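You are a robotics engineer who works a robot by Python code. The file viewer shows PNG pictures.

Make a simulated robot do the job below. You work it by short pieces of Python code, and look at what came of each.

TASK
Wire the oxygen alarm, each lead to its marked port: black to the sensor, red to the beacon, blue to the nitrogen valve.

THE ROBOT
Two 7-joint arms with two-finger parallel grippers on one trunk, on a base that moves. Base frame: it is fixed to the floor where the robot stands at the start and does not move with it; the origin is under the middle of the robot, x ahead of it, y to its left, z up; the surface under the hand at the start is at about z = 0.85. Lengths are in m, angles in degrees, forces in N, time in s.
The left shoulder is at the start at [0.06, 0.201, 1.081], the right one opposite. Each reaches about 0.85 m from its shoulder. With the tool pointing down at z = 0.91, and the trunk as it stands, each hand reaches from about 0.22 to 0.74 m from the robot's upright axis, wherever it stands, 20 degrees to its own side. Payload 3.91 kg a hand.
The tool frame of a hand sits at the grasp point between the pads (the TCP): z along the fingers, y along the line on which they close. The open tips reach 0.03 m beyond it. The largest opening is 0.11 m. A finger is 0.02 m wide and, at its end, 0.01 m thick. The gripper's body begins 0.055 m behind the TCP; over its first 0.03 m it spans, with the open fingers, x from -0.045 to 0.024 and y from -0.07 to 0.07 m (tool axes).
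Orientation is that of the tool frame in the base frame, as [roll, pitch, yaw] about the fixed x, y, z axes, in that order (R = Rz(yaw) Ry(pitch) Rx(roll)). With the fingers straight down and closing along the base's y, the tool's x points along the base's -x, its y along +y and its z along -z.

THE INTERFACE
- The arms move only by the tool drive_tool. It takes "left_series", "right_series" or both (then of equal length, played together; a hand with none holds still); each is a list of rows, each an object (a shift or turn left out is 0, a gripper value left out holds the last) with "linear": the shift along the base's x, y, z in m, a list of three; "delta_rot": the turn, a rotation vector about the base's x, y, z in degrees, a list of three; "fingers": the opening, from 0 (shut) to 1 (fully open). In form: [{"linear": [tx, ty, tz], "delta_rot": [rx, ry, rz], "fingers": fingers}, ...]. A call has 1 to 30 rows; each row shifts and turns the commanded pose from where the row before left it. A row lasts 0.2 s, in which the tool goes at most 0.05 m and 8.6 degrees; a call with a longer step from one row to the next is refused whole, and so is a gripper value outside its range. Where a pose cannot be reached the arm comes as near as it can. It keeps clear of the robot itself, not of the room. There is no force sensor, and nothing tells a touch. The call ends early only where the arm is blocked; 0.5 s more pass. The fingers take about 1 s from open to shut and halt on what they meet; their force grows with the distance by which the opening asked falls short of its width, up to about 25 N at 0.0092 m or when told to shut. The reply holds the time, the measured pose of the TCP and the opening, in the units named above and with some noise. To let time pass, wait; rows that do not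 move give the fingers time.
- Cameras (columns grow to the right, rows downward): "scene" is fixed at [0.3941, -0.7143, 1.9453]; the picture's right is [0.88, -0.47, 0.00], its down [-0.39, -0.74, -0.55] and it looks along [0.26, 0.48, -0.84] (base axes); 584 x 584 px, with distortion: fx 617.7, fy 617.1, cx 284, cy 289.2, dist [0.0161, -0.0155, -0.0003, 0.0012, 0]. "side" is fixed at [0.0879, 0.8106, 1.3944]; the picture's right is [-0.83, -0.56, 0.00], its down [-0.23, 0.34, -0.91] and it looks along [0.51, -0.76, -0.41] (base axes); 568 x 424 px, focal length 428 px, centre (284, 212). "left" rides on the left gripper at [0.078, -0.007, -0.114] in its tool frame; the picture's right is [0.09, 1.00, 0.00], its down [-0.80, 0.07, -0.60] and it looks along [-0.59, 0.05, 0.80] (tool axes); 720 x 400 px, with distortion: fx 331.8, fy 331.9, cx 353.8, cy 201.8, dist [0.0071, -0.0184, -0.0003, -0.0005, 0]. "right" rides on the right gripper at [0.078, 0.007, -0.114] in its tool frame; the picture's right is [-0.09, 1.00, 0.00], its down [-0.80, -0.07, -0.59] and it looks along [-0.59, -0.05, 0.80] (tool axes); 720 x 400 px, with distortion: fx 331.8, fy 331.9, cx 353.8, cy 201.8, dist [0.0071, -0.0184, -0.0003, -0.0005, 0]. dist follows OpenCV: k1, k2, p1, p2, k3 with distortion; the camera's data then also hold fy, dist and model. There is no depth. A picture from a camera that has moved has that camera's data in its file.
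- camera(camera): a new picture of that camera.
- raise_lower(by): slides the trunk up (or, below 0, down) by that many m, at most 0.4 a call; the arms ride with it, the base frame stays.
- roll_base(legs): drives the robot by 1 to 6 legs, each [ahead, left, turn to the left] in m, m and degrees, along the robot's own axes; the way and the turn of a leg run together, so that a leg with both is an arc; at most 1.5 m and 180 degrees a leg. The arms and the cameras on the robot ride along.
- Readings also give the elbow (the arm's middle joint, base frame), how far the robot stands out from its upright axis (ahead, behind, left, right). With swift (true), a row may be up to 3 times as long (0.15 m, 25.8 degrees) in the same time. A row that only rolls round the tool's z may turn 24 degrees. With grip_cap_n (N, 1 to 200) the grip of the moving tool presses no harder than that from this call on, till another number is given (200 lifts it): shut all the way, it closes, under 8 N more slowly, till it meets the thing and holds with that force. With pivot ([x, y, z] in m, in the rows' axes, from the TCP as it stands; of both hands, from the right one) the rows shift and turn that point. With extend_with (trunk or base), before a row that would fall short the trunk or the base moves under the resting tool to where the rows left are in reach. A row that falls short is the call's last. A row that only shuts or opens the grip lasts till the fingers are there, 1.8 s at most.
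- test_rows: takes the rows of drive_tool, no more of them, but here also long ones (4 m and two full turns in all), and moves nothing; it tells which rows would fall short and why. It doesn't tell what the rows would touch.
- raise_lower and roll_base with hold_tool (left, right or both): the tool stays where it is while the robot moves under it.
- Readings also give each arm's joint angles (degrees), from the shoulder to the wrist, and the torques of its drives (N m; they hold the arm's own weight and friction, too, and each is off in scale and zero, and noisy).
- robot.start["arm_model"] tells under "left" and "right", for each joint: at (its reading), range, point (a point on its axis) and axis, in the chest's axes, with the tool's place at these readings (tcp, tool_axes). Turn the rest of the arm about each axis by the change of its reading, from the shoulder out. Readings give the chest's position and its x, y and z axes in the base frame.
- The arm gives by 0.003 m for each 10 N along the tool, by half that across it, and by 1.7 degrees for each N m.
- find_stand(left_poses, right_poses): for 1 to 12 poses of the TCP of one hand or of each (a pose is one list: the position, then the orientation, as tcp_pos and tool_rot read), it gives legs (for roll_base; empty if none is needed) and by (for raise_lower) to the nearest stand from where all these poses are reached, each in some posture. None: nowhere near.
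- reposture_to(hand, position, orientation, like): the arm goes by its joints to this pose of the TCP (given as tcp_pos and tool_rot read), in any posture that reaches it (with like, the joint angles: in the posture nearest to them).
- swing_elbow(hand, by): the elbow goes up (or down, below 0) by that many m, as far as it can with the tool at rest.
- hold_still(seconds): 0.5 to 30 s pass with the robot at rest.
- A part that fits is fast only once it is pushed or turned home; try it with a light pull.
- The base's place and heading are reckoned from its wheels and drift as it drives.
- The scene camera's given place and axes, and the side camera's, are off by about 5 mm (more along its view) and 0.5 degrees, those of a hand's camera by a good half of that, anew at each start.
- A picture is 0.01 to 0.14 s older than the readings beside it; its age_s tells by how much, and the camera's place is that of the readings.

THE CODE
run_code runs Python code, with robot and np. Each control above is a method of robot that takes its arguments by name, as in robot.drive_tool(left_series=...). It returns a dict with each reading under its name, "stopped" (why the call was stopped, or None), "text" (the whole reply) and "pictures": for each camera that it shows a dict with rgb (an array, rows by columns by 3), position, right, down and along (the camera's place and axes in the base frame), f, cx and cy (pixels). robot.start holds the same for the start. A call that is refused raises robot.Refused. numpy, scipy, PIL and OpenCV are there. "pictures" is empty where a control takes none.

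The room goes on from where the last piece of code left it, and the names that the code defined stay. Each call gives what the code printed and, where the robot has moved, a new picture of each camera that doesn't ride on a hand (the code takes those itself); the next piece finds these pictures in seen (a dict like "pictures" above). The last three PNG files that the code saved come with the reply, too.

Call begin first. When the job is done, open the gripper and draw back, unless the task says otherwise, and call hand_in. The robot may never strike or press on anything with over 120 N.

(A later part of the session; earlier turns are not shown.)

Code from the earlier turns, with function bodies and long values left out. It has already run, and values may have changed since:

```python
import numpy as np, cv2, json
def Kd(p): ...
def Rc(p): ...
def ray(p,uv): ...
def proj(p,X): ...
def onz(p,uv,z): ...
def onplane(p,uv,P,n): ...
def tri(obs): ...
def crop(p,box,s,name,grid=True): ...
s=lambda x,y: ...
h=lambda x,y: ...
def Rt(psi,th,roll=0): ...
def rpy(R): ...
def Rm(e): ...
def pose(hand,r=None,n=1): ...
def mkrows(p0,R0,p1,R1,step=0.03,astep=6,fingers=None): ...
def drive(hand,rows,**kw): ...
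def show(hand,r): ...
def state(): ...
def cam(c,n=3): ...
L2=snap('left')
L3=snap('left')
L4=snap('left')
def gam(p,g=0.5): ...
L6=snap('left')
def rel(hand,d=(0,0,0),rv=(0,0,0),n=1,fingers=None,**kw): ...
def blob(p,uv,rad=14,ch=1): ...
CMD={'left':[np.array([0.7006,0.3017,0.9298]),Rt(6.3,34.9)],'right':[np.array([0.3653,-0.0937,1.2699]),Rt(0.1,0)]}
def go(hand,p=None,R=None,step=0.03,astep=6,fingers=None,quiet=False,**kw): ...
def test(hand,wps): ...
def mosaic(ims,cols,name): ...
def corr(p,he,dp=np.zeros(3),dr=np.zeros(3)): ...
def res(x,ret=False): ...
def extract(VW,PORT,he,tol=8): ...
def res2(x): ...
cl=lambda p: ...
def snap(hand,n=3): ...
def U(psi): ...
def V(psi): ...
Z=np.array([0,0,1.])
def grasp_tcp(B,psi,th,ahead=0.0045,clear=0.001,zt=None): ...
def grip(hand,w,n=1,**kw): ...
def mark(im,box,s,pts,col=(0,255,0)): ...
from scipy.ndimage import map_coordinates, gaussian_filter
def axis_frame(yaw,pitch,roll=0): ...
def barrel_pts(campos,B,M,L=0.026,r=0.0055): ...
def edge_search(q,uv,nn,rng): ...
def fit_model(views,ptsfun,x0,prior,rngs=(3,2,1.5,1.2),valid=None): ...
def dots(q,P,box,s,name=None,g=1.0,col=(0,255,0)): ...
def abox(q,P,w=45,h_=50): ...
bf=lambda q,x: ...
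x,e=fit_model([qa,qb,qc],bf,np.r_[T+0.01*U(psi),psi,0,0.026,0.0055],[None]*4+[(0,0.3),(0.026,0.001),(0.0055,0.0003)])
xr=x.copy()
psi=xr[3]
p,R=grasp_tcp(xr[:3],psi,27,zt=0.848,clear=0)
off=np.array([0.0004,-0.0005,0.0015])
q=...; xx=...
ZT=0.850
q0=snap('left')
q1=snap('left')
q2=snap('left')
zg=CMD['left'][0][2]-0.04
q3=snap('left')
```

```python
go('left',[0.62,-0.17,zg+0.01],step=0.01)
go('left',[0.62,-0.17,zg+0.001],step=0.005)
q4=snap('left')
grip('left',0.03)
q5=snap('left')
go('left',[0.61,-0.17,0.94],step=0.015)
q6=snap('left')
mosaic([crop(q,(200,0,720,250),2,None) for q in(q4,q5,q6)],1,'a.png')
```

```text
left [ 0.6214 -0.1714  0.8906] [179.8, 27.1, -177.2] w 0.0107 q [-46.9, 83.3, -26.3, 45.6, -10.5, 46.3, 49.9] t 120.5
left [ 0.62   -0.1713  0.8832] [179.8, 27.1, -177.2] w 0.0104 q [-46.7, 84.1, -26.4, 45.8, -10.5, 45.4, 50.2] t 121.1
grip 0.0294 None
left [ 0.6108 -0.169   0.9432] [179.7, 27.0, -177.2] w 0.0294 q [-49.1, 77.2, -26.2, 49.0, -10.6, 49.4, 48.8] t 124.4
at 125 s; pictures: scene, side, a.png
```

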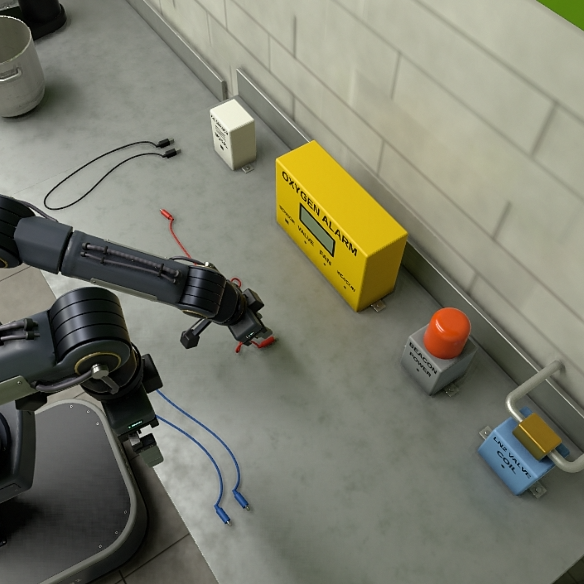

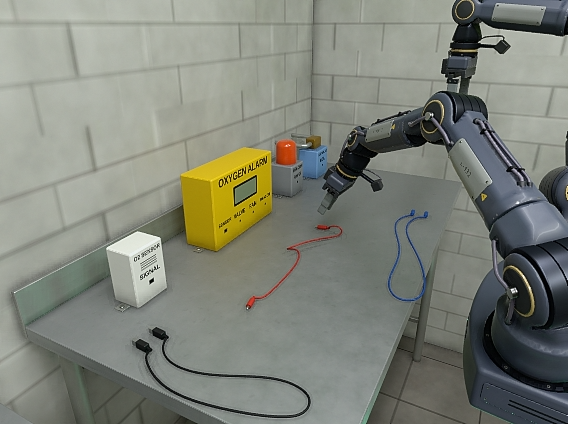

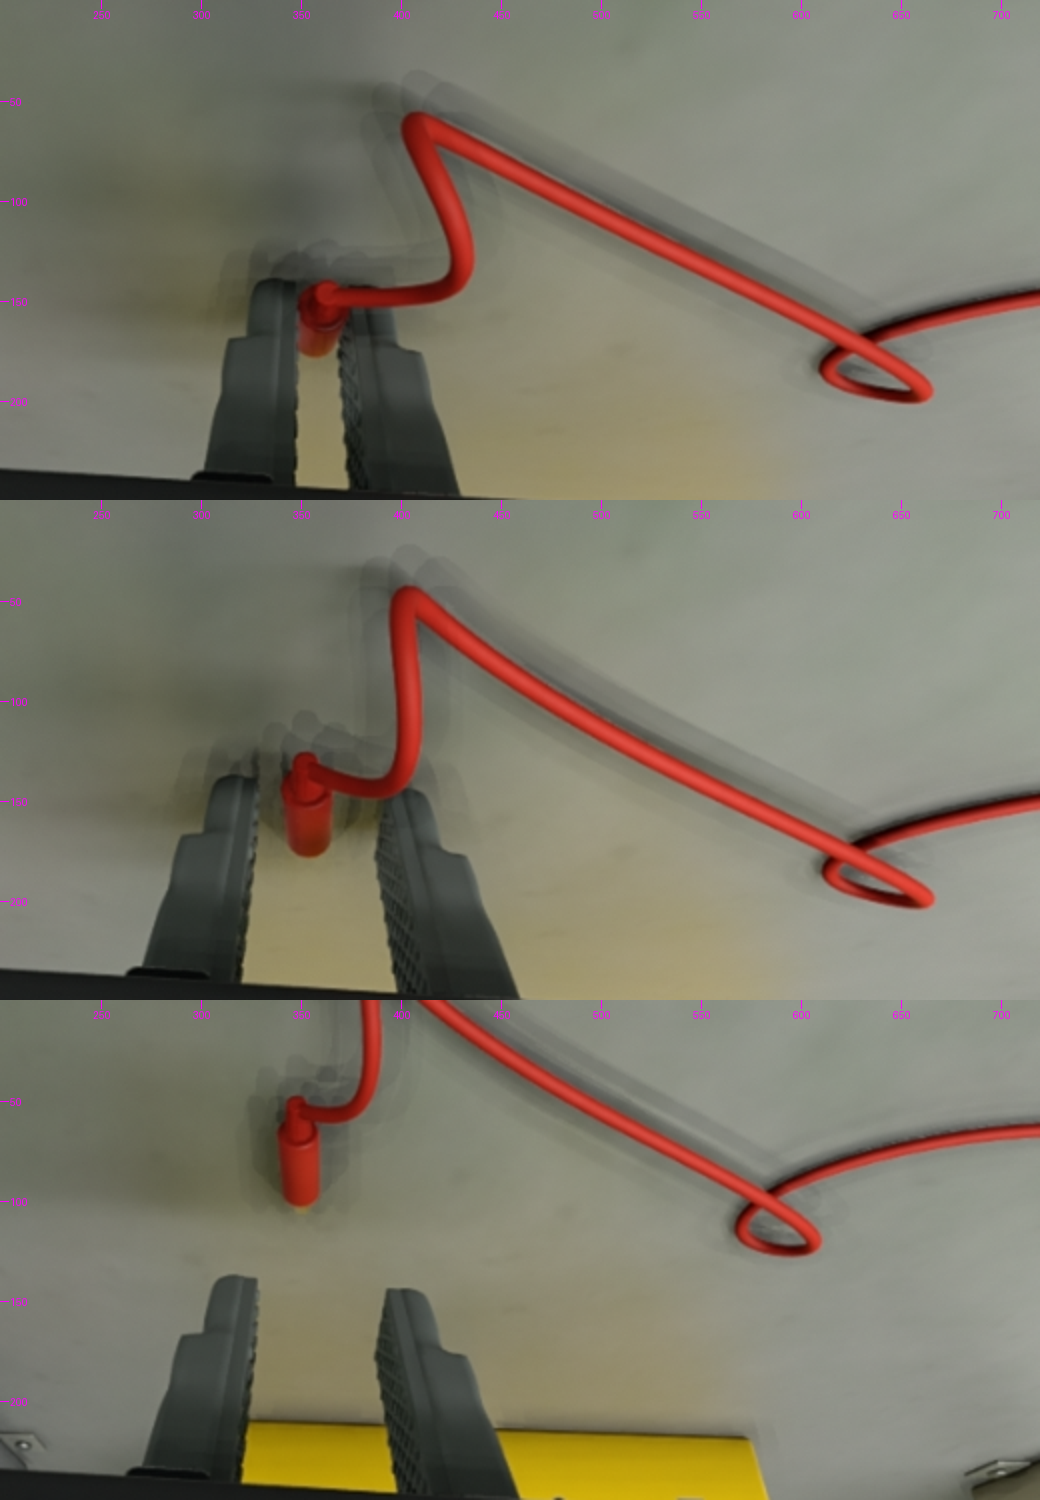

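```python
def cmask(q,col):
    a=q['rgb'].astype(float);R_,G,B_=a[...,0],a[...,1],a[...,2]
    if col=='red': return (R_-np.maximum(G,B_))/(R_+25)>0.28
    if col=='blue': return (B_-R_)/(B_+25)>0.35
    if col=='black': return a.max(2)<70
def find_barrel(q,col,B0,psi0,zc=None,rad=0.012,dpsi=20):
    """coarse search on the bench plane, then edge fit"""
    zc=ZT+0.0057 if zc is None else zc
    m=gaussian_filter(cmask(q,col).astype(float),0.8)
    best=(-9,None)
    for ps in psi0+np.arange(-dpsi,dpsi+.1,4):
        u,v=U(ps),V(ps)
        ins=np.array([u*t+v*w for t in np.linspace(0.001,0.027,7) for w in(-0.004,0,0.004)]+[-u*0.005,-u*0.008])
        out=np.array([u*t+v*w for t in np.linspace(0.001,0.027,7) for w in(-0.008,0.008)]+[u*0.040+v*w for w in(-.003,0,.003)]+[u*0.037+v*w for w in(-.003,0,.003)])
        g=np.arange(-rad,rad+1e-6,0.001);G=np.array([[B0[0]+a,B0[1]+b,zc] for a in g for b in g])
        def sc(P):
            uv=proj(q,(G[:,None]+P[None]).reshape(-1,3));return map_coordinates(m,[uv[:,1],uv[:,0]],order=1).reshape(len(G),-1).mean(1)
        s_=sc(ins)-sc(out);k=s_.argmax()
        if s_[k]>best[0]:best=(s_[k],np.r_[G[k],ps,0,0.026,0.0058])
    x,e=fit_model([q],bf,best[1],[None,None,(zc,1e-5),None,(0,0.01),(0.026,1e-5),(0.0058,1e-5)],rngs=(4,3,2,1.5))
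    print('barrel',x[:4],'score',round(best[0],2),'res',round(e,2));return x
Sx=cam('scene');print(onz(Sx,(173,219),0.856),onz(Sx,(162,210),0.856))
go('left',[0.60,0.05,0.96],Rt(30,20),quiet=True)
go('left',[0.57,0.24,0.93],Rt(110,27))
q=snap('left')
crop(q,(200,0,560,250),3,'a.png');
```

```text
[0.5937 0.1978 0.856 ] [0.5816 0.2343 0.856 ]
left [0.5692 0.2401 0.9314] [179.9, 27.1, -69.7] w 0.0294 q [-32.0, 68.8, -55.8, 66.6, 5.5, 70.0, 108.1] t 130.3
at 131 s; pictures: scene, side, a.png
```

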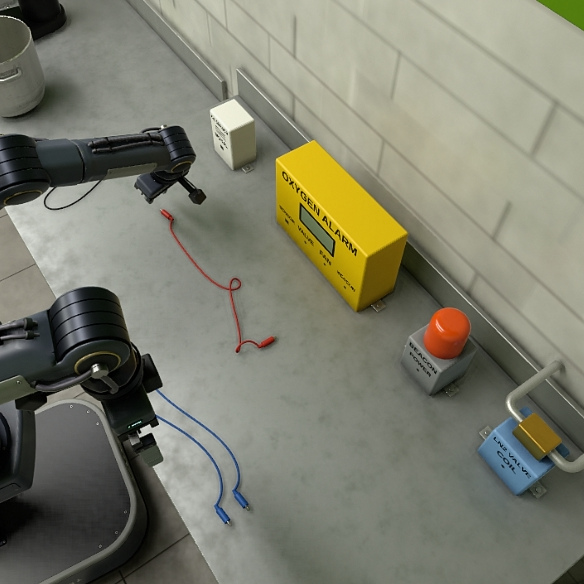

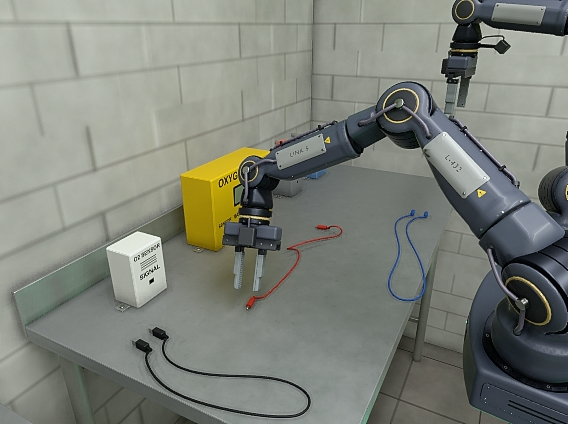

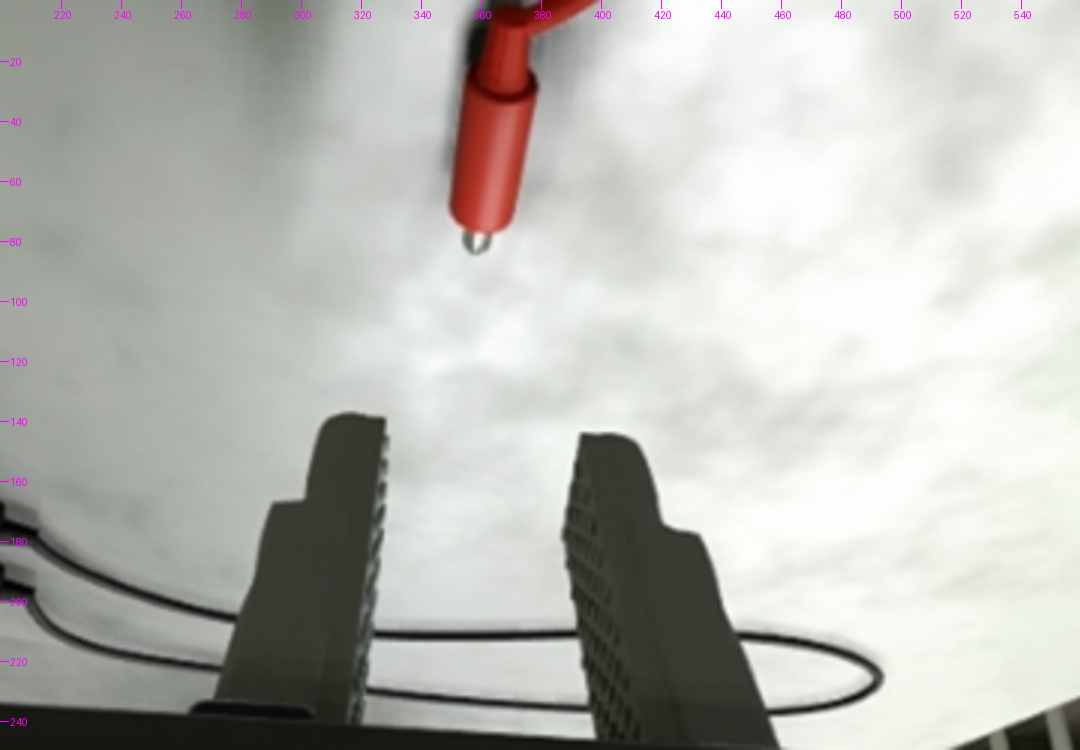

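```python
x=find_barrel(q,'red',onz(q,(367,26),0.8557),110,rad=0.005)
p,R=grasp_tcp(x[:3],x[3],27,ahead=0.007)
go('left',p+0.015*Z,R,quiet=True)
q=snap('left');x=find_barrel(q,'red',x[:3],x[3],rad=0.005,dpsi=4)
p,R=grasp_tcp(x[:3],x[3],27,ahead=0.007)
off=q['tcp']-CMD['left'][0];print(off)
r=go('left',p-off,R,step=0.005);print(r['left_joint torques'])
grip('left',0)
q1=snap('left')
go('left',CMD['left'][0]+0.05*Z,step=0.015,quiet=True)
go('left',[0.62,0.14,1.0],Rt(50,27),quiet=True)
go('left',[0.64,0.02,1.02],Rt(10,27),quiet=True)
go('left',[0.65,-0.09,1.0],Rt(3,27))
q2=snap('left')
mosaic([crop(q,(160,0,720,250),2,None) for q in(q1,q2)],1,'a.png')
```

```text
barrel [  0.577    0.2191   0.8557 108.5443] score 1.0 res 0.18
barrel [  0.5777   0.2195   0.8557 108.6322] score 1.0 res 0.1
[ 0.0004 -0.0011  0.0021]
left [0.5772 0.2209 0.8817] [179.9, 27.2, -71.5] w 0.0294 q [-30.5, 74.8, -53.4, 64.5, 6.8, 66.6, 110.1] t 133.2
[-5.75, -17.51, -3.09, -3.96, -0.44, 0.11, -0.01]
grip 0.01 None
left [ 0.6511 -0.0916  1.0002] [179.8, 27.2, -176.6] w 0.01 q [-42.5, 68.2, -24.9, 50.8, -11.8, 51.7, 40.0] t 141.4
at 142 s; pictures: scene, side, a.png
```

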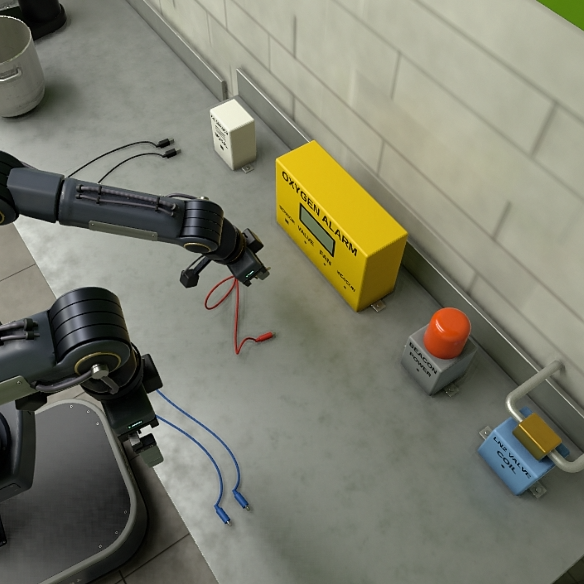

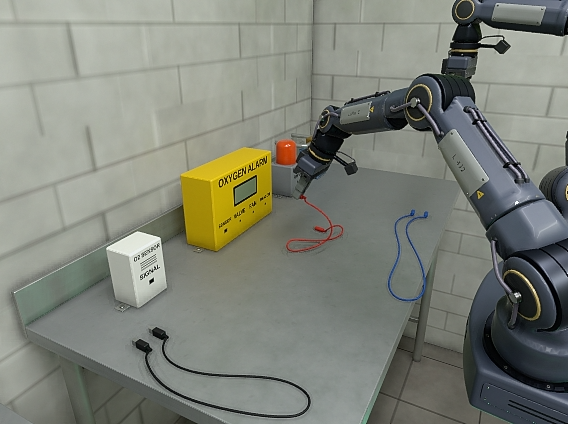

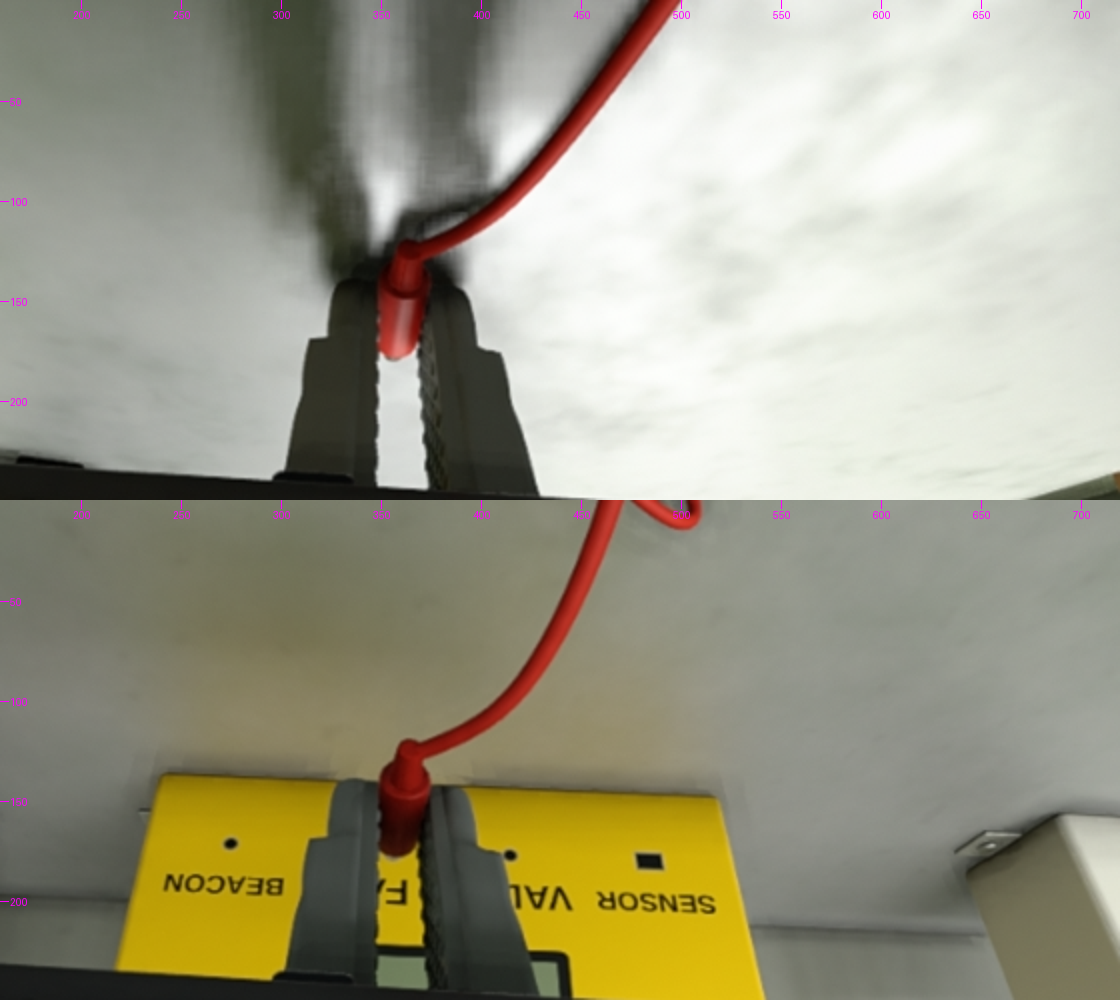

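```python
go('left',[0.67,-0.095,0.93],step=0.015,quiet=True)
go('left',[0.68,-0.095,0.8845],step=0.008)
q1=snap('left')
grip('left',0.03)
go('left',[0.67,-0.095,0.97],step=0.015)
q2=snap('left')
mosaic([crop(q,(160,0,720,250),2,None) for q in(q1,q2)],1,'a.png')
go('left',[0.62,0.15,1.0],Rt(3,20),quiet=True)
go('left',[0.64,0.405,0.94],Rt(2,12))
test('left',[([0.652,0.405,0.887],Rt(2,10)),([0.652,0.405,0.887],Rt(2,0)),([0.652,0.445,0.887],Rt(2,0))])
```

```text
left [ 0.6798 -0.0966  0.8849] [179.9, 27.1, -176.6] w 0.01 q [-36.5, 82.3, -24.5, 42.7, -11.5, 44.6, 41.5] t 144.9
grip 0.0302 None
left [ 0.6699 -0.0939  0.9734] [179.8, 27.0, -177.3] w 0.0302 q [-39.5, 73.0, -23.9, 45.1, -11.6, 51.5, 38.9] t 147.7
left [0.6401 0.4039 0.9409] [179.9, 12.0, -177.8] w 0.0302 q [11.2, 51.0, -13.6, 55.7, -5.7, 55.8, -15.5] t 153.3
every row is in reach
at 153 s; pictures: scene, side, a.png
```

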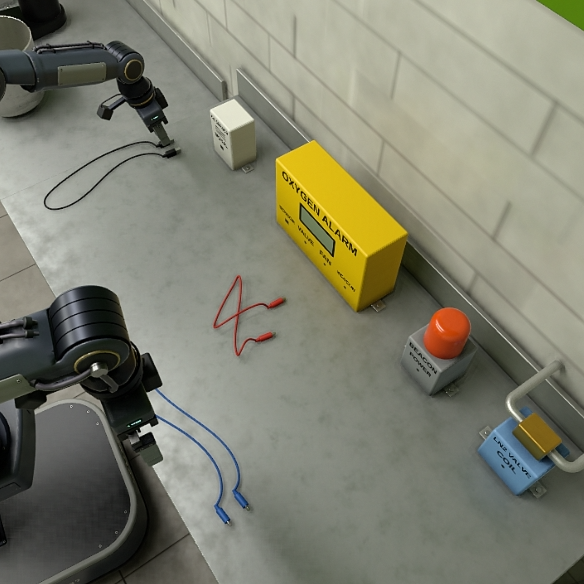

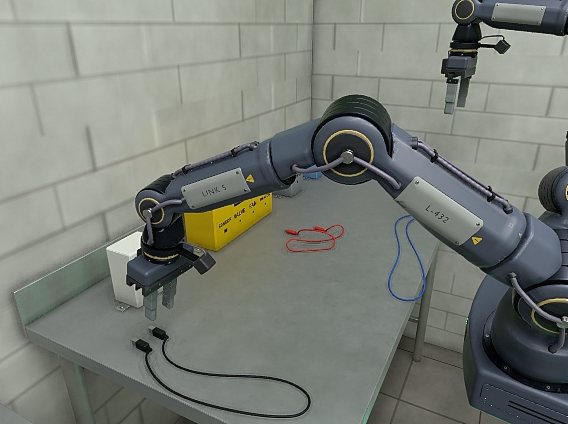

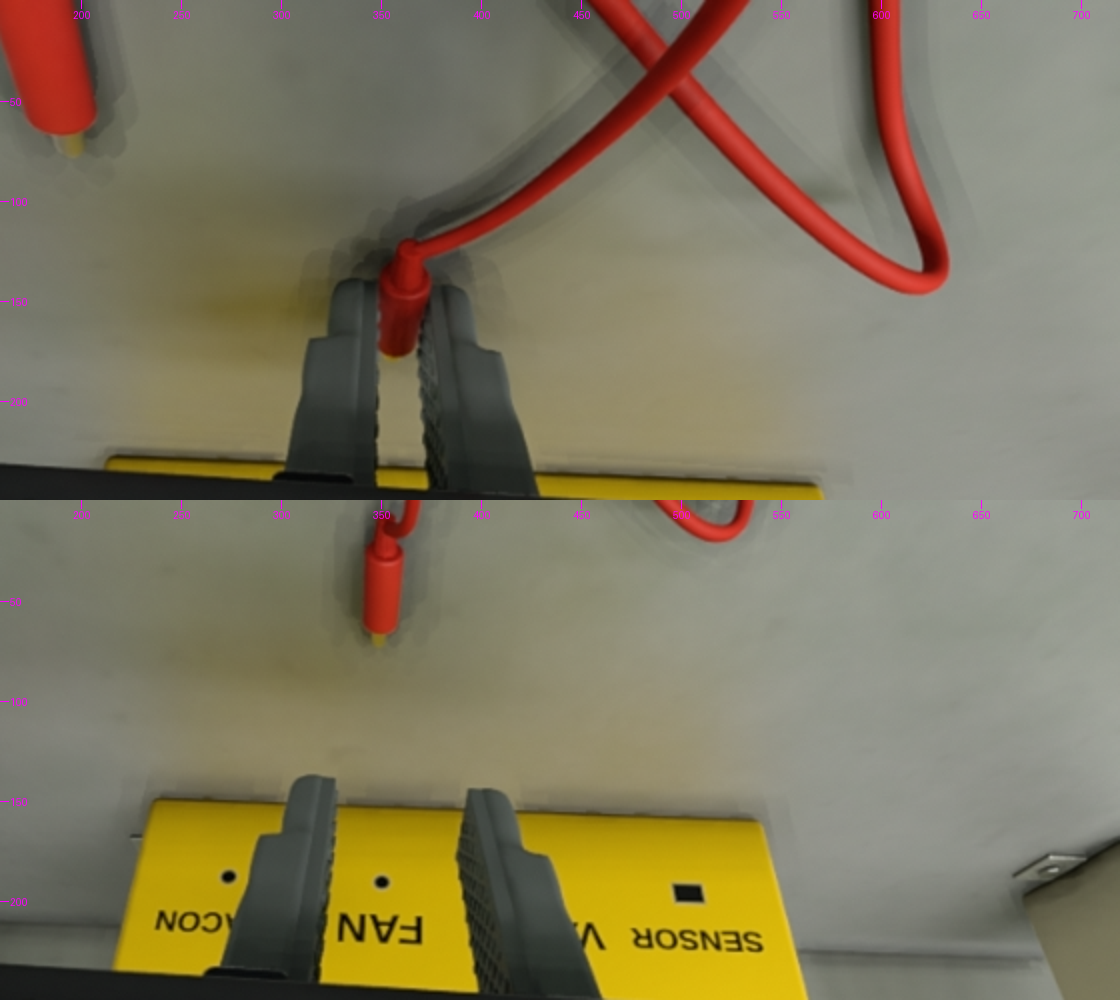

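```python
def box_pts(campos,B,M,L,Wy,Wz,n=7,rr=0.001):
    """silhouette edges of a box; B = rear centre, M columns = axis,y,z"""
    c=M.T@(campos-B)-np.array([L/2,0,0]);hs=np.array([L,Wy,Wz])/2;P=[];T=[]
    for ax in range(3):
        i,j=[k for k in range(3) if k!=ax]
        for si in(1,-1):
            for sj in(1,-1):
                if (si*c[i]>hs[i])!=(sj*c[j]>hs[j]):
                    cen=np.zeros(3);cen[i]=si*(hs[i]-rr);cen[j]=sj*(hs[j]-rr)
                    e=np.eye(3)[ax];nn=np.cross(e,c-cen);nn/=np.linalg.norm(nn)
                    if nn[i]*si+nn[j]*sj<0:nn=-nn
                    for t in np.linspace(-0.7,0.7,n):
                        P.append(cen+rr*nn+e*t*hs[ax]+[L/2,0,0]);T.append(e)
    return B+np.array(P)@M.T,np.array(T)@M.T
def box_all(campos,B,M,L,Wy,Wz,ref,n=7,rr=0.001):
    """same, but edge choice frozen by ref (camera position in box frame)"""
    c=M.T@(campos-B)-np.array([L/2,0,0]);hs=np.array([L,Wy,Wz])/2;P=[];T=[]
    for ax,i,j,si,sj in ref:
        cen=np.zeros(3);cen[i]=si*(hs[i]-rr);cen[j]=sj*(hs[j]-rr)
        e=np.eye(3)[ax];nn=np.cross(e,c-cen);nn/=np.linalg.norm(nn)
        if nn[i]*si+nn[j]*sj<0:nn=-nn
        for t in np.linspace(-0.7,0.7,n):
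            P.append(cen+rr*nn+e*t*hs[ax]+[L/2,0,0]);T.append(e)
    return B+np.array(P)@M.T,np.array(T)@M.T
def box_ref(campos,B,M,L,Wy,Wz):
    c=M.T@(campos-B)-np.array([L/2,0,0]);hs=np.array([L,Wy,Wz])/2;o=[]
    for ax in range(3):
        i,j=[k for k in range(3) if k!=ax]
        for si in(1,-1):
            for sj in(1,-1):
                if (si*c[i]>hs[i])!=(sj*c[j]>hs[j]):o.append((ax,i,j,si,sj))
    return o
def fit_box(views,x0,prior,rngs=(4,3,2,1.5),valid=None):
    # x: B(3), yaw,pitch,roll, L,Wy,Wz
    refs={id(q):box_ref(q['position'],x0[:3],axis_frame(*x0[3:6]),*x0[6:9]) for q in views}
    f=lambda q,x:box_all(q['position'],x[:3],axis_frame(*x[3:6]),*x[6:9],refs[id(q)])
    x,e=fit_model(views,f,x0,prior,rngs,valid);return x,e,f
vs=[cl(v) for v in(L2,L3,L4,L6)]
for v in vs:
    x,e,f=fit_box([v],np.r_[0.6435,0.405,0.8575,2,0,0,0.026,0.012,0.0147],[None,None,(0.8573,1e-5),None,(0,.01),(0,.01),(0.026,0.002),(0.012,0.002),(0.0147,0.002)]);print(x,e)
go('left',[0.6565,0.405,0.905],Rt(2,0))
q=snap('left')
xB,e,f=fit_box([q],np.r_[0.6435,0.405,0.8575,2,0,0,0.026,0.012,0.0147],[None,None,(0.8573,1e-5),None,(0,.01),(0,.01),(0.026,0.002),(0.012,0.002),(0.0147,0.002)]);print(xB,e,q['tcp']-CMD['left'][0])
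dots(q,f(q,xB)[0],(290,60,460,200),7,'a.png',0.7);
```

```text
[ 0.6444  0.4038  0.8573  3.0512 -0.     -0.      0.0246  0.0112  0.0148] 0.08897104067718131
[ 0.6431  0.4049  0.8573  2.5725 -0.      0.      0.0258  0.011   0.0144] 0.11192971135924284
[ 0.645   0.4046  0.8573  2.5999  0.     -0.      0.025   0.011   0.014 ] 0.022641229274405962
[ 0.6432  0.4049  0.8573  2.1998  0.0001 -0.      0.0255  0.0119  0.0136] 0.09775764982846748
left [0.6572 0.4043 0.9063] [179.7, -0.2, -177.8] w 0.0302 q [13.2, 67.2, -14.4, 29.3, -6.1, 77.8, -15.0] t 154.6
[0.6452 0.4045 0.8573 2.4664 0.     0.0001 0.0247 0.0111 0.0145] 0.08074030929841938 [ 0.0008 -0.0008  0.001 ]
at 155 s; pictures: scene, side, a.png
```

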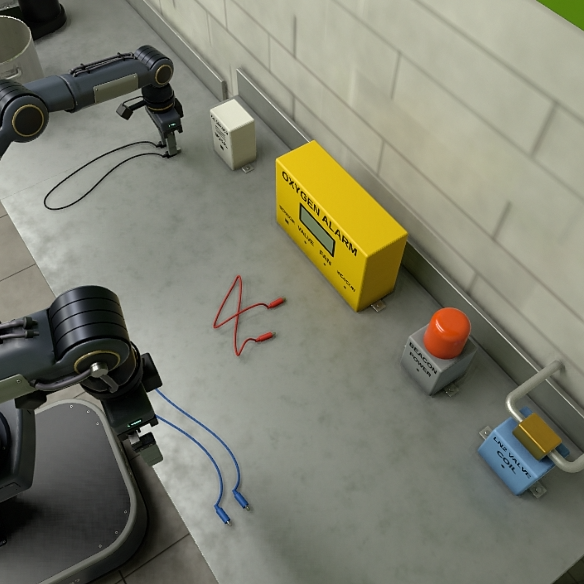

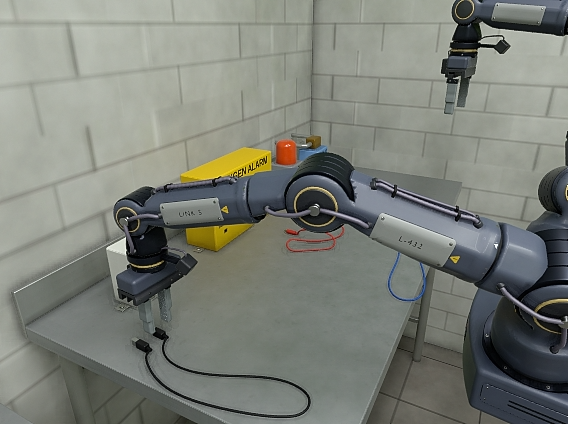

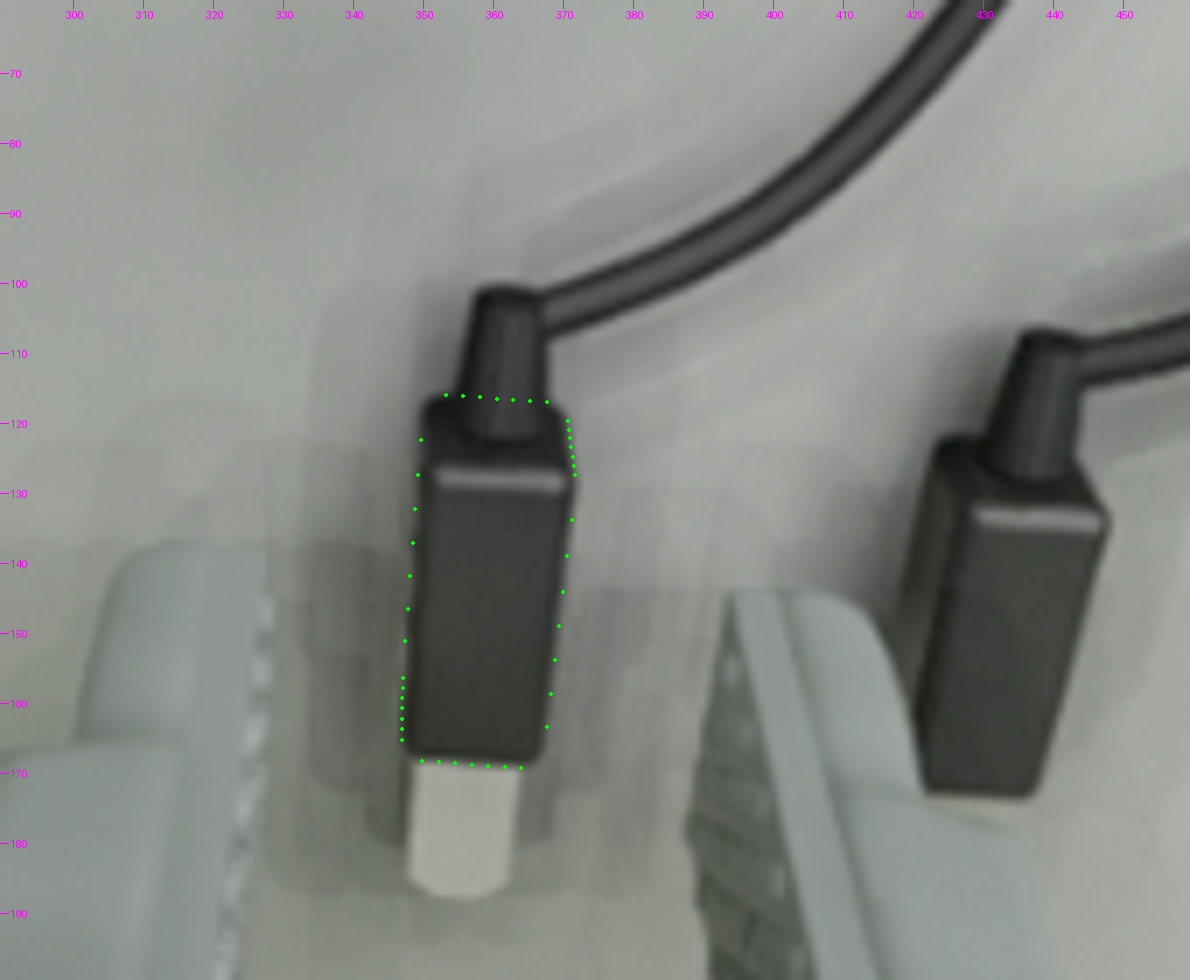

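```python
psi=2.5;R0_=Rt(psi,0);C0=xB[:3]+0.012*U(psi);off=np.array([0.0008,-0.0008,0.001])
p=np.r_[C0[:2],0.858+0.03]
go('left',p-off,R0_,step=0.006)
grip('left',0)
q1=snap('left')
piv_t=R0_.T@(np.r_[C0[:2],ZT]-0.0056*V(psi)-p)   # lower -y edge of the plug in the tool frame
print(piv_t)
def at_piv(P,R): return np.array(P)-R@piv_t-off,R
Pv=np.array([0.657,0.385,ZT])
w=[at_piv(Pv+0.02*Z,Rt(psi,0)),at_piv(Pv+0.02*Z,Rt(psi,0,28)),at_piv(Pv+0.02*Z,Rt(psi,0,55)),at_piv(Pv+0.006*Z,Rt(psi,0,55))]
test('left',w)
for a in w[:3]: go('left',*a,step=0.01,astep=5)
q2=snap('left')
mosaic([crop(gam(q,.7),(160,0,720,250),2,None) for q in(q1,q2)],1,'a.png')
```

```text
left [0.6557 0.4048 0.8872] [179.8, -0.3, -177.3] w 0.0302 q [13.9, 68.6, -14.4, 29.7, -6.0, 76.0, -14.6] t 156.3
grip 0.0111 None
[ 0.     -0.0056  0.038 ]
every row is in reach
left [0.6552 0.39   0.9083] [179.9, 0.1, -177.3] w 0.0111 q [11.6, 65.5, -14.4, 33.6, -6.1, 75.5, -13.2] t 158.5
left [0.6563 0.371  0.9064] [151.7, 0.0, -177.3] w 0.0111 q [-3.9, 68.5, -29.9, 43.7, -22.1, 67.2, 4.3] t 160.2
left [0.6574 0.357  0.897 ] [125.0, 0.0, -177.5] w 0.0111 q [-13.2, 82.0, -45.3, 42.3, -32.0, 70.3, 19.0] t 162.5
at 163 s; pictures: scene, side, a.png
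```

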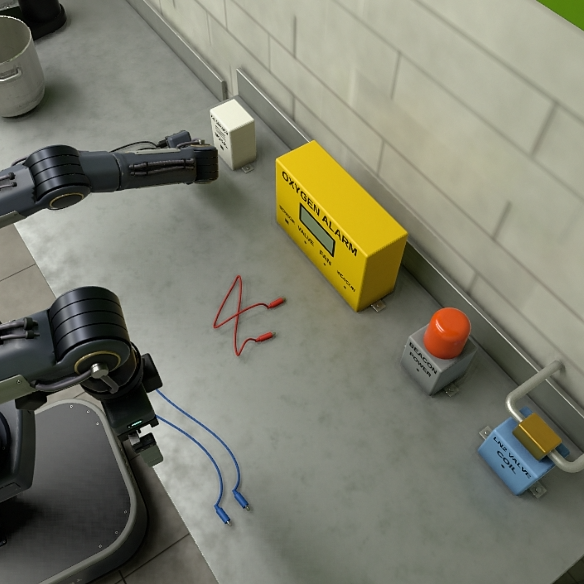

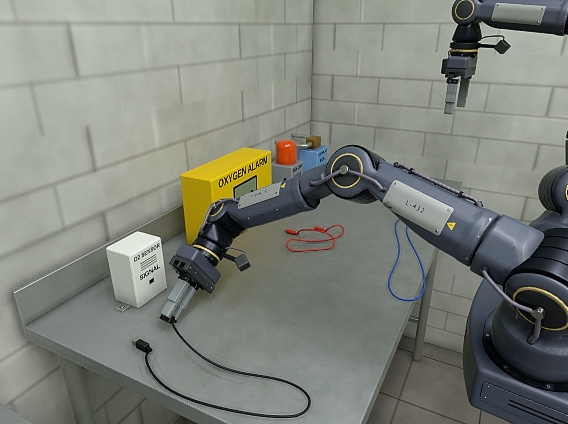

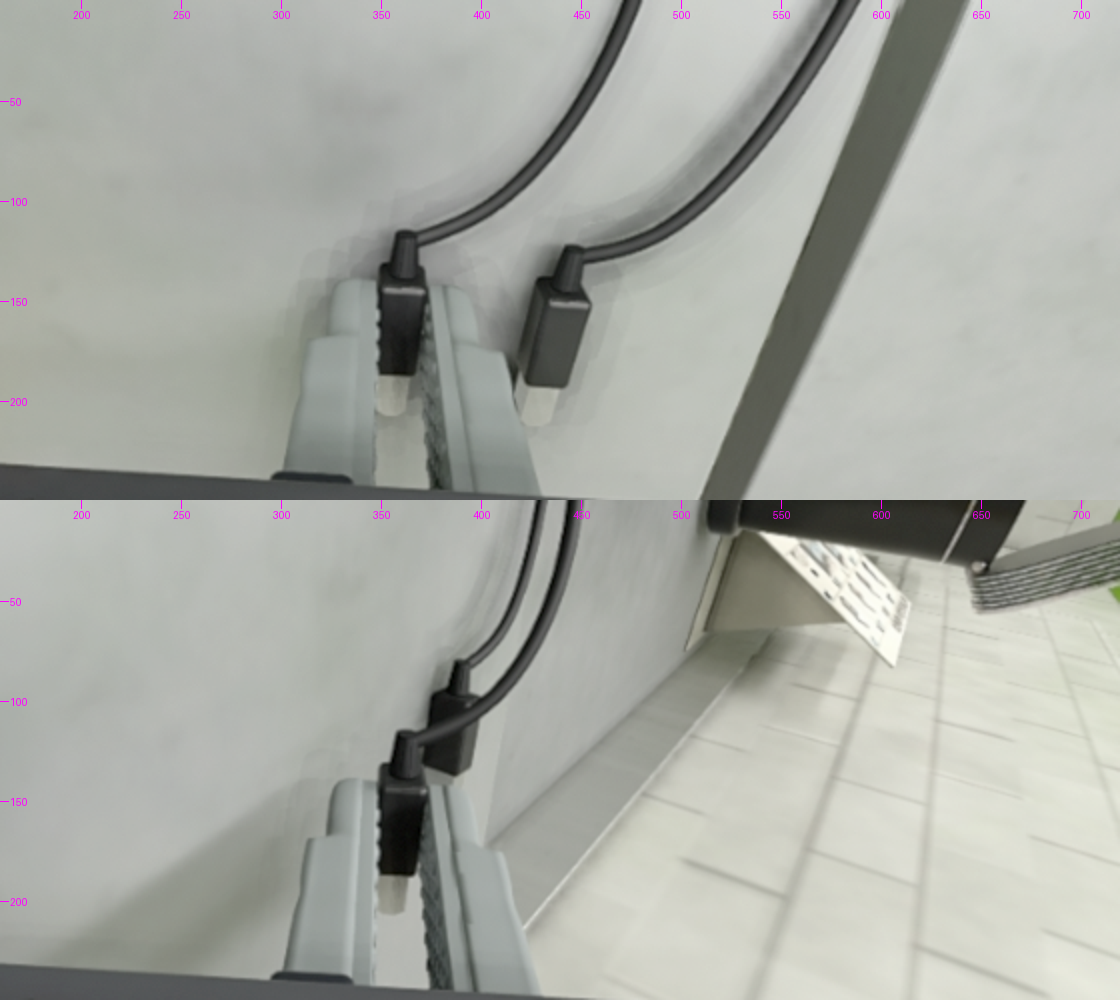

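```python
r=state();print(r['left_joint torques'],r['left_elbow'])
for dz in(0.011,0.008,0.006):
    r=go('left',*at_piv(Pv+dz*Z,Rt(psi,0,55)),step=0.004);print(r['left_joint torques'])
q1=snap('left')
r=grip('left',0.0145);print(r['left_joint torques'])
q2=snap('left')
mosaic([crop(gam(q,.7),(300,70,460,230),5,None) for q in(q1,q2)],2,'a.png')
crop(cam('side'),(120,230,260,370),7,'b.png');
```

```text
[-6.66, -19.76, -2.24, -4.66, -0.89, 0.36, -0.02] [0.3863, 0.1441, 1.1561]
left [0.6564 0.3559 0.8878] [125.0, 0.0, -177.5] w 0.011 q [-13.0, 82.8, -45.2, 42.2, -31.9, 70.0, 19.6] t 164.4
[-6.7, -20.13, -2.24, -4.69, -0.91, 0.26, -0.01]
left [0.6559 0.3557 0.8845] [125.0, 0.0, -177.5] w 0.011 q [-12.9, 83.0, -45.3, 42.4, -32.0, 69.7, 19.9] t 165.1
[-6.85, -20.23, -2.15, -4.72, -0.86, 0.36, -0.08]
left [0.6559 0.3555 0.8833] [125.0, 0.0, -177.5] w 0.011 q [-12.7, 83.4, -45.2, 41.7, -31.9, 70.0, 19.9] t 165.5
[-6.84, -19.89, -2.75, -4.75, -0.91, 0.32, 0.03]
grip 0.0148 None
[-6.87, -20.16, -2.56, -4.58, -0.84, 0.27, -0.02]
at 168 s; pictures: scene, side, a.png, b.png
```

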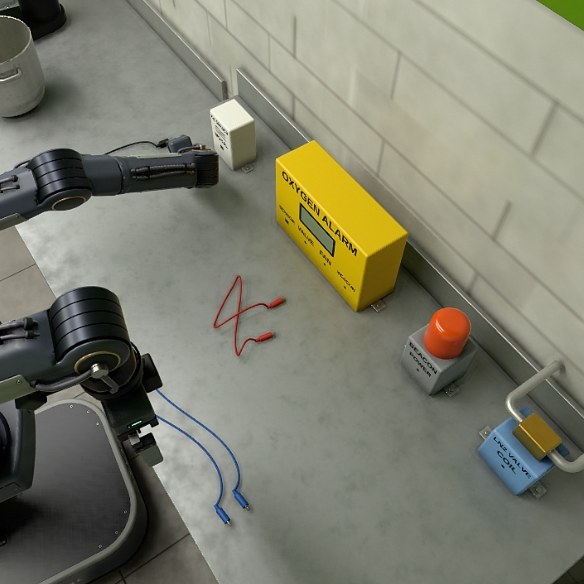

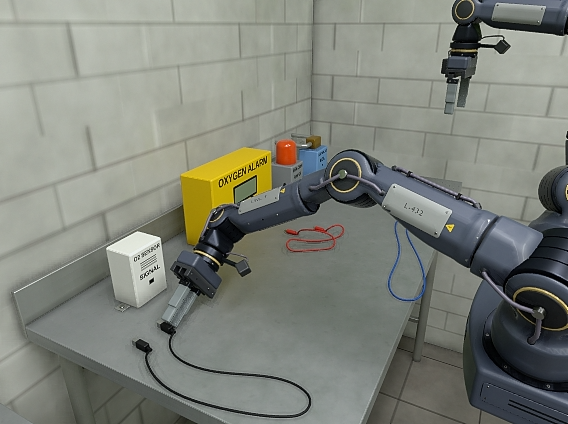

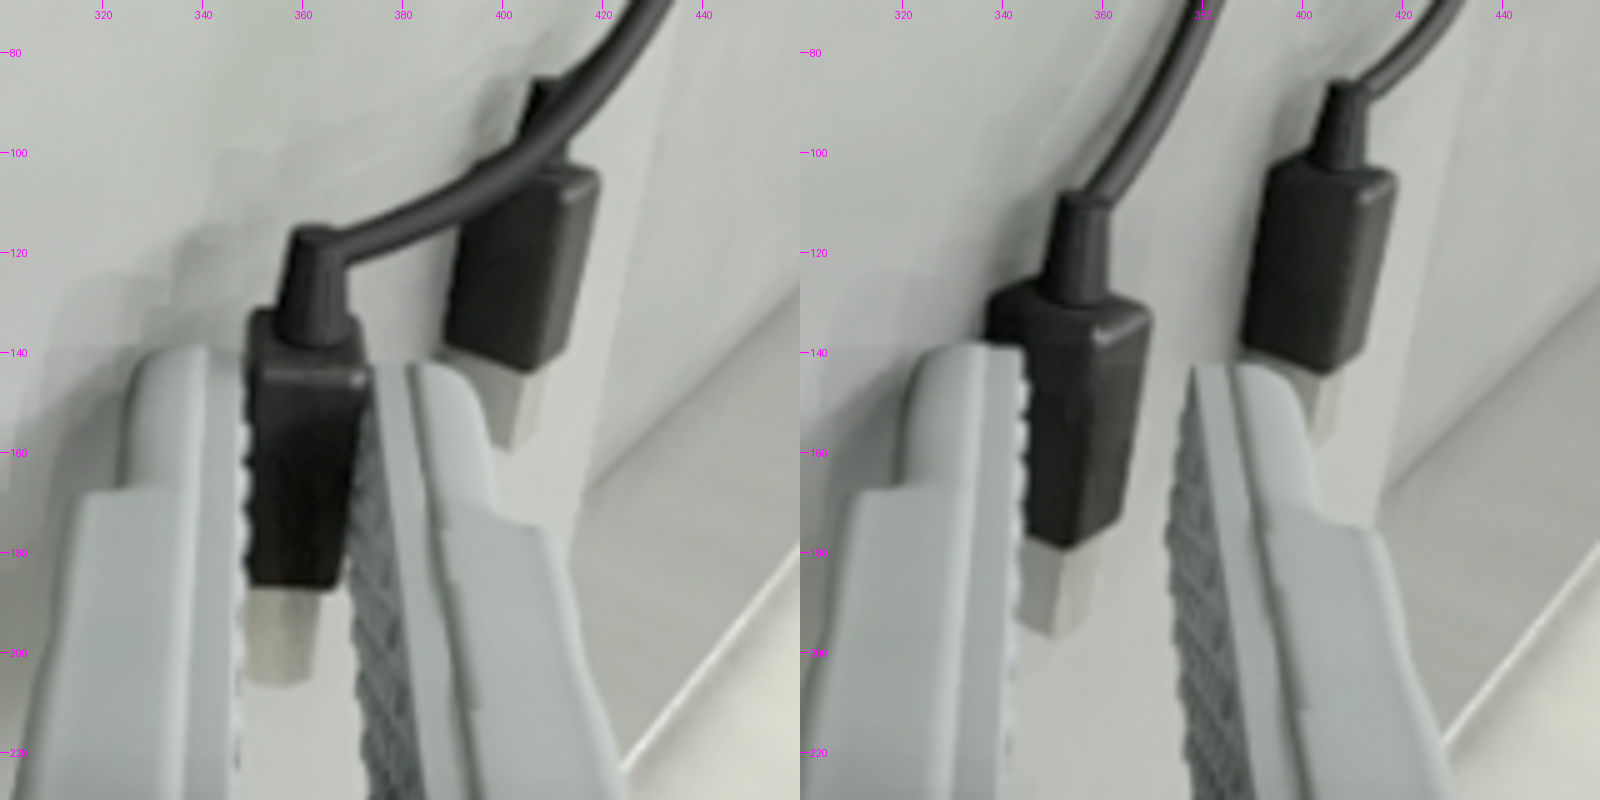

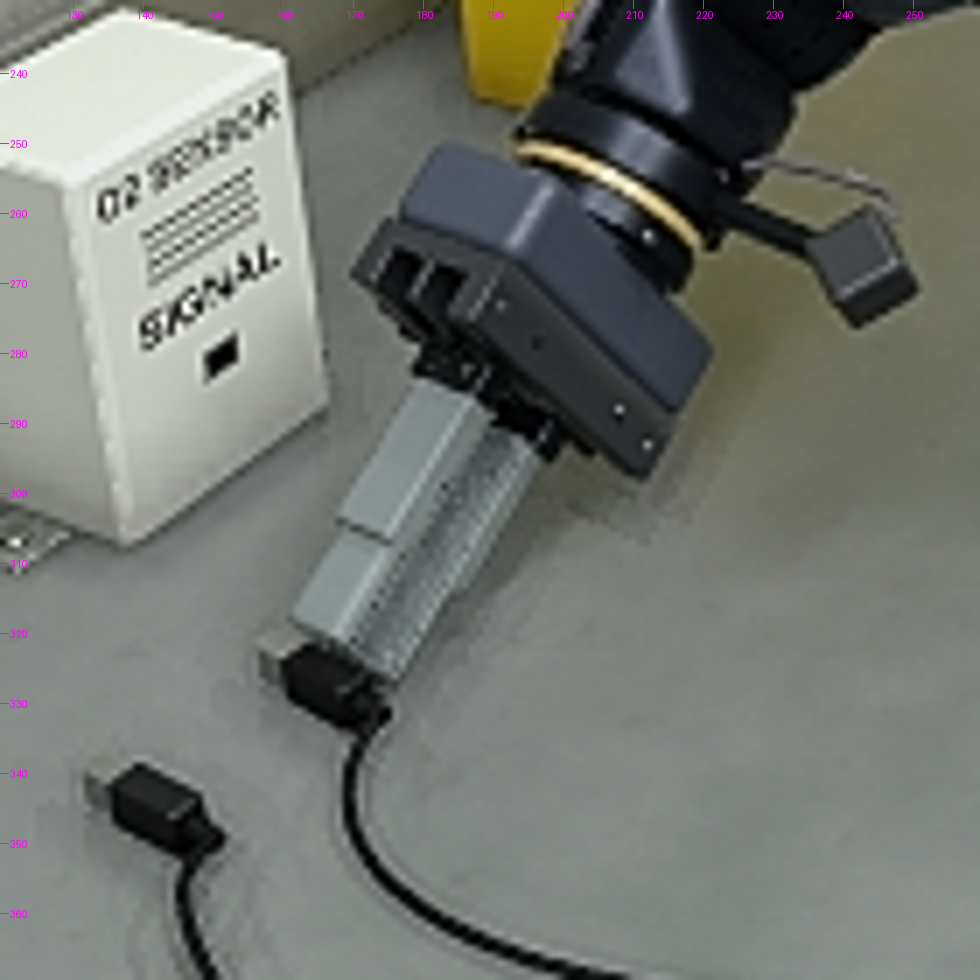

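```python
p,R=CMD['left']
go('left',p-0.02*R[:,2]+0.005*Z,step=0.008,quiet=True)
go('left',CMD['left'][0]+0.04*Z,step=0.02,fingers=0.28,quiet=True)
go('left',[0.655,0.39,0.93],Rt(2,0))
q=snap('left')
crop(gam(q,.7),(260,20,500,200),5,'a.png')
for ps in(0,20,40):
    test('right',[([0.52,0.07,0.95],Rt(ps,0)),([0.52,0.07,0.882],Rt(ps,0)),([0.55,0.07,0.98],Rt(ps,0)),([0.55,0.06,0.97],Rt(ps,0,45)),([0.55,0.05,0.96],Rt(ps,0,90))])
```

```text
left [0.6541 0.3892 0.9316] [-179.9, 0.0, -178.3] w 0.0308 q [10.3, 64.0, -16.8, 33.0, -4.2, 78.0, -14.6] t 172.5
every row is in reach
every row is in reach
every row is in reach
at 173 s; pictures: scene, side, a.png
```

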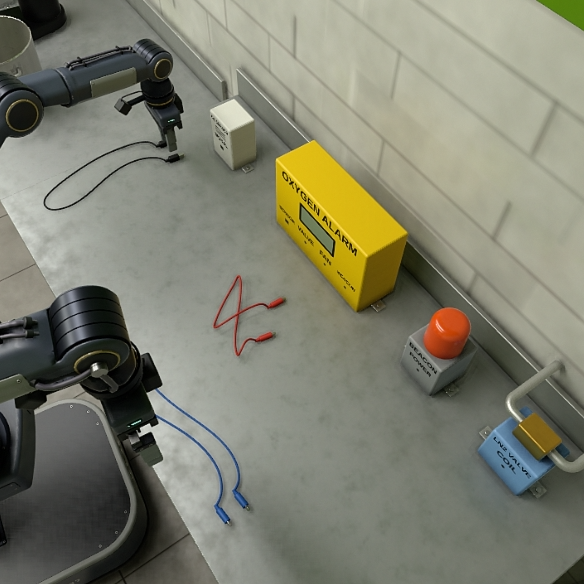

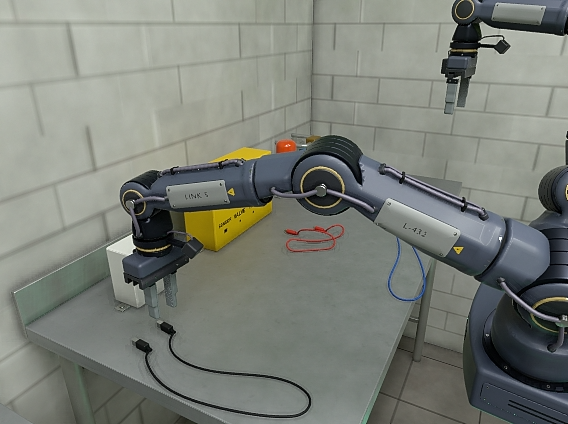

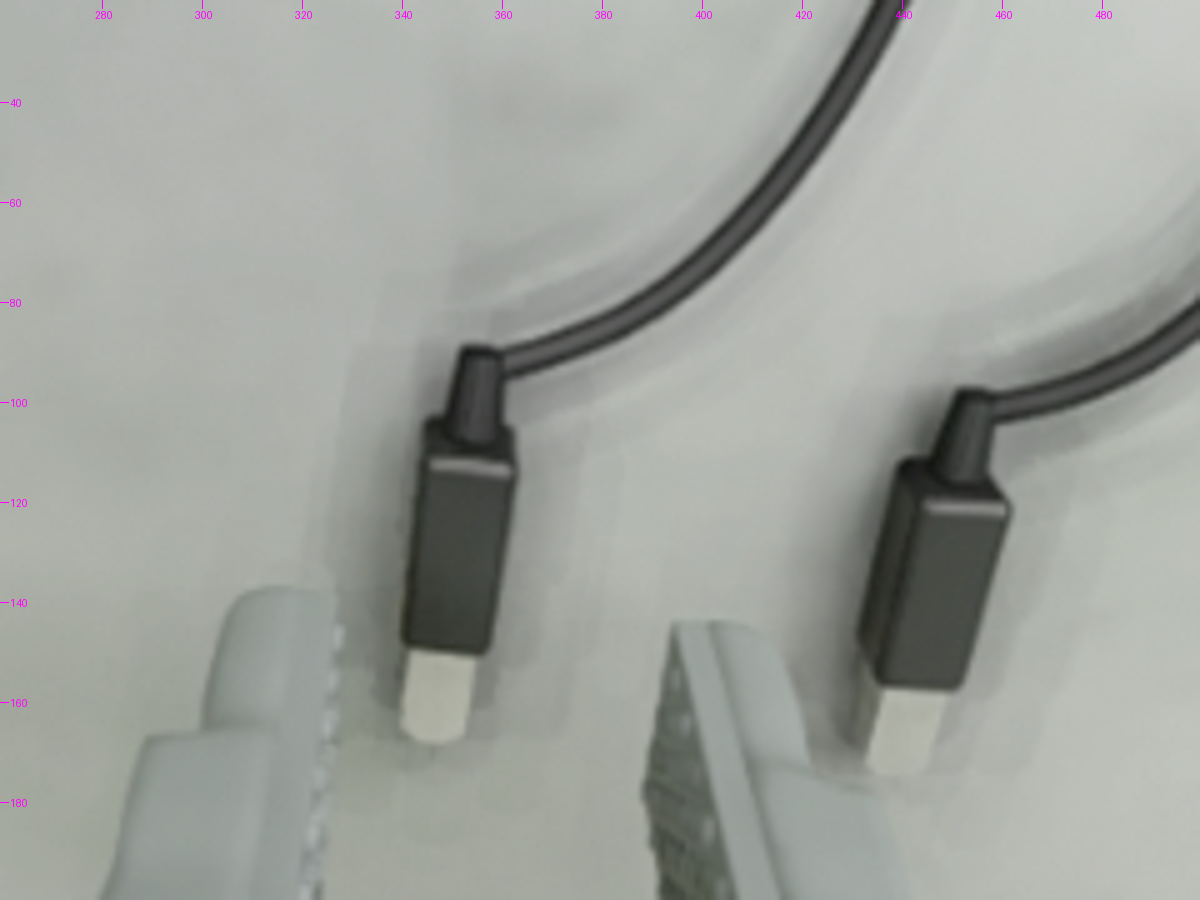

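```python
BD=(0.0253,0.0112,0.0144)
def find_black(q,uv_rear,uv_front):
    a=onz(q,uv_rear,ZT+0.0144);b=onz(q,uv_front,ZT+0.0144);d=b-a;ps=np.degrees(np.arctan2(d[1],d[0]));a[2]=ZT+0.0072
    return refit_black(q,np.r_[a,ps,0,0,BD])
def refit_black(q,x0):
    x,e,f=fit_box([q],x0,[None,None,(ZT+0.0072,1e-5),None,(0,.01),(0,.01),(BD[0],0.0005),(BD[1],0.0005),(BD[2],0.0005)],rngs=(5,3,2,1.5))
    print('black',x[:4],x[6:],round(e,2));return x,f
x,f=find_black(q,(353,112.5),(348.5,150))
test('right',[([0.56,0.15,0.95],Rt(0,0)),([0.56,0.15,0.882],Rt(0,0)),([0.56,0.12,0.98],Rt(0,0)),([0.56,0.10,0.97],Rt(0,0,45)),([0.56,0.08,0.96],Rt(0,0,90))])
psi=x[3];off=np.array([-0.0003,-0.0005,0.001])
p=x[:3]+0.012*U(psi);p[2]=ZT+0.002+0.03
go('left',p-off+0.02*Z,Rt(psi,0),quiet=True);go('left',p-off,step=0.006)
grip('left',0)
go('left',p-off+0.04*Z,step=0.012,quiet=True)
go('left',[0.62,0.25,0.92],Rt(0,0),step=0.02,quiet=True)
go('left',[0.54,0.15,0.91],Rt(0,0),step=0.02,quiet=True)
go('left',[0.545,0.15,0.8815],step=0.006)
grip('left',0.03)
go('left',[0.545,0.15,0.93],step=0.015)
q=snap('left');crop(gam(q,.7),(160,0,720,250),2,'a.png');
```

```text
black [ 0.6446  0.3857  0.8572 -0.5246] [0.0249 0.0112 0.0144] 0.1
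every row is in reach
left [0.6584 0.3841 0.8815] [180.0, 0.0, 179.7] w 0.0308 q [11.5, 68.4, -16.2, 33.1, -4.4, 73.2, -16.1] t 175.4
grip 0.0109 None
left [0.5462 0.1471 0.8849] [179.8, -0.1, -179.8] w 0.0107 q [-17.8, 53.3, -18.3, 82.8, -7.5, 47.8, 11.7] t 182.6
grip 0.0301 None
left [0.5464 0.1489 0.9346] [179.8, -0.1, -179.8] w 0.0301 q [-19.8, 48.2, -18.6, 81.9, -7.9, 54.2, 11.8] t 184.7
at 185 s; pictures: scene, side, a.png
```

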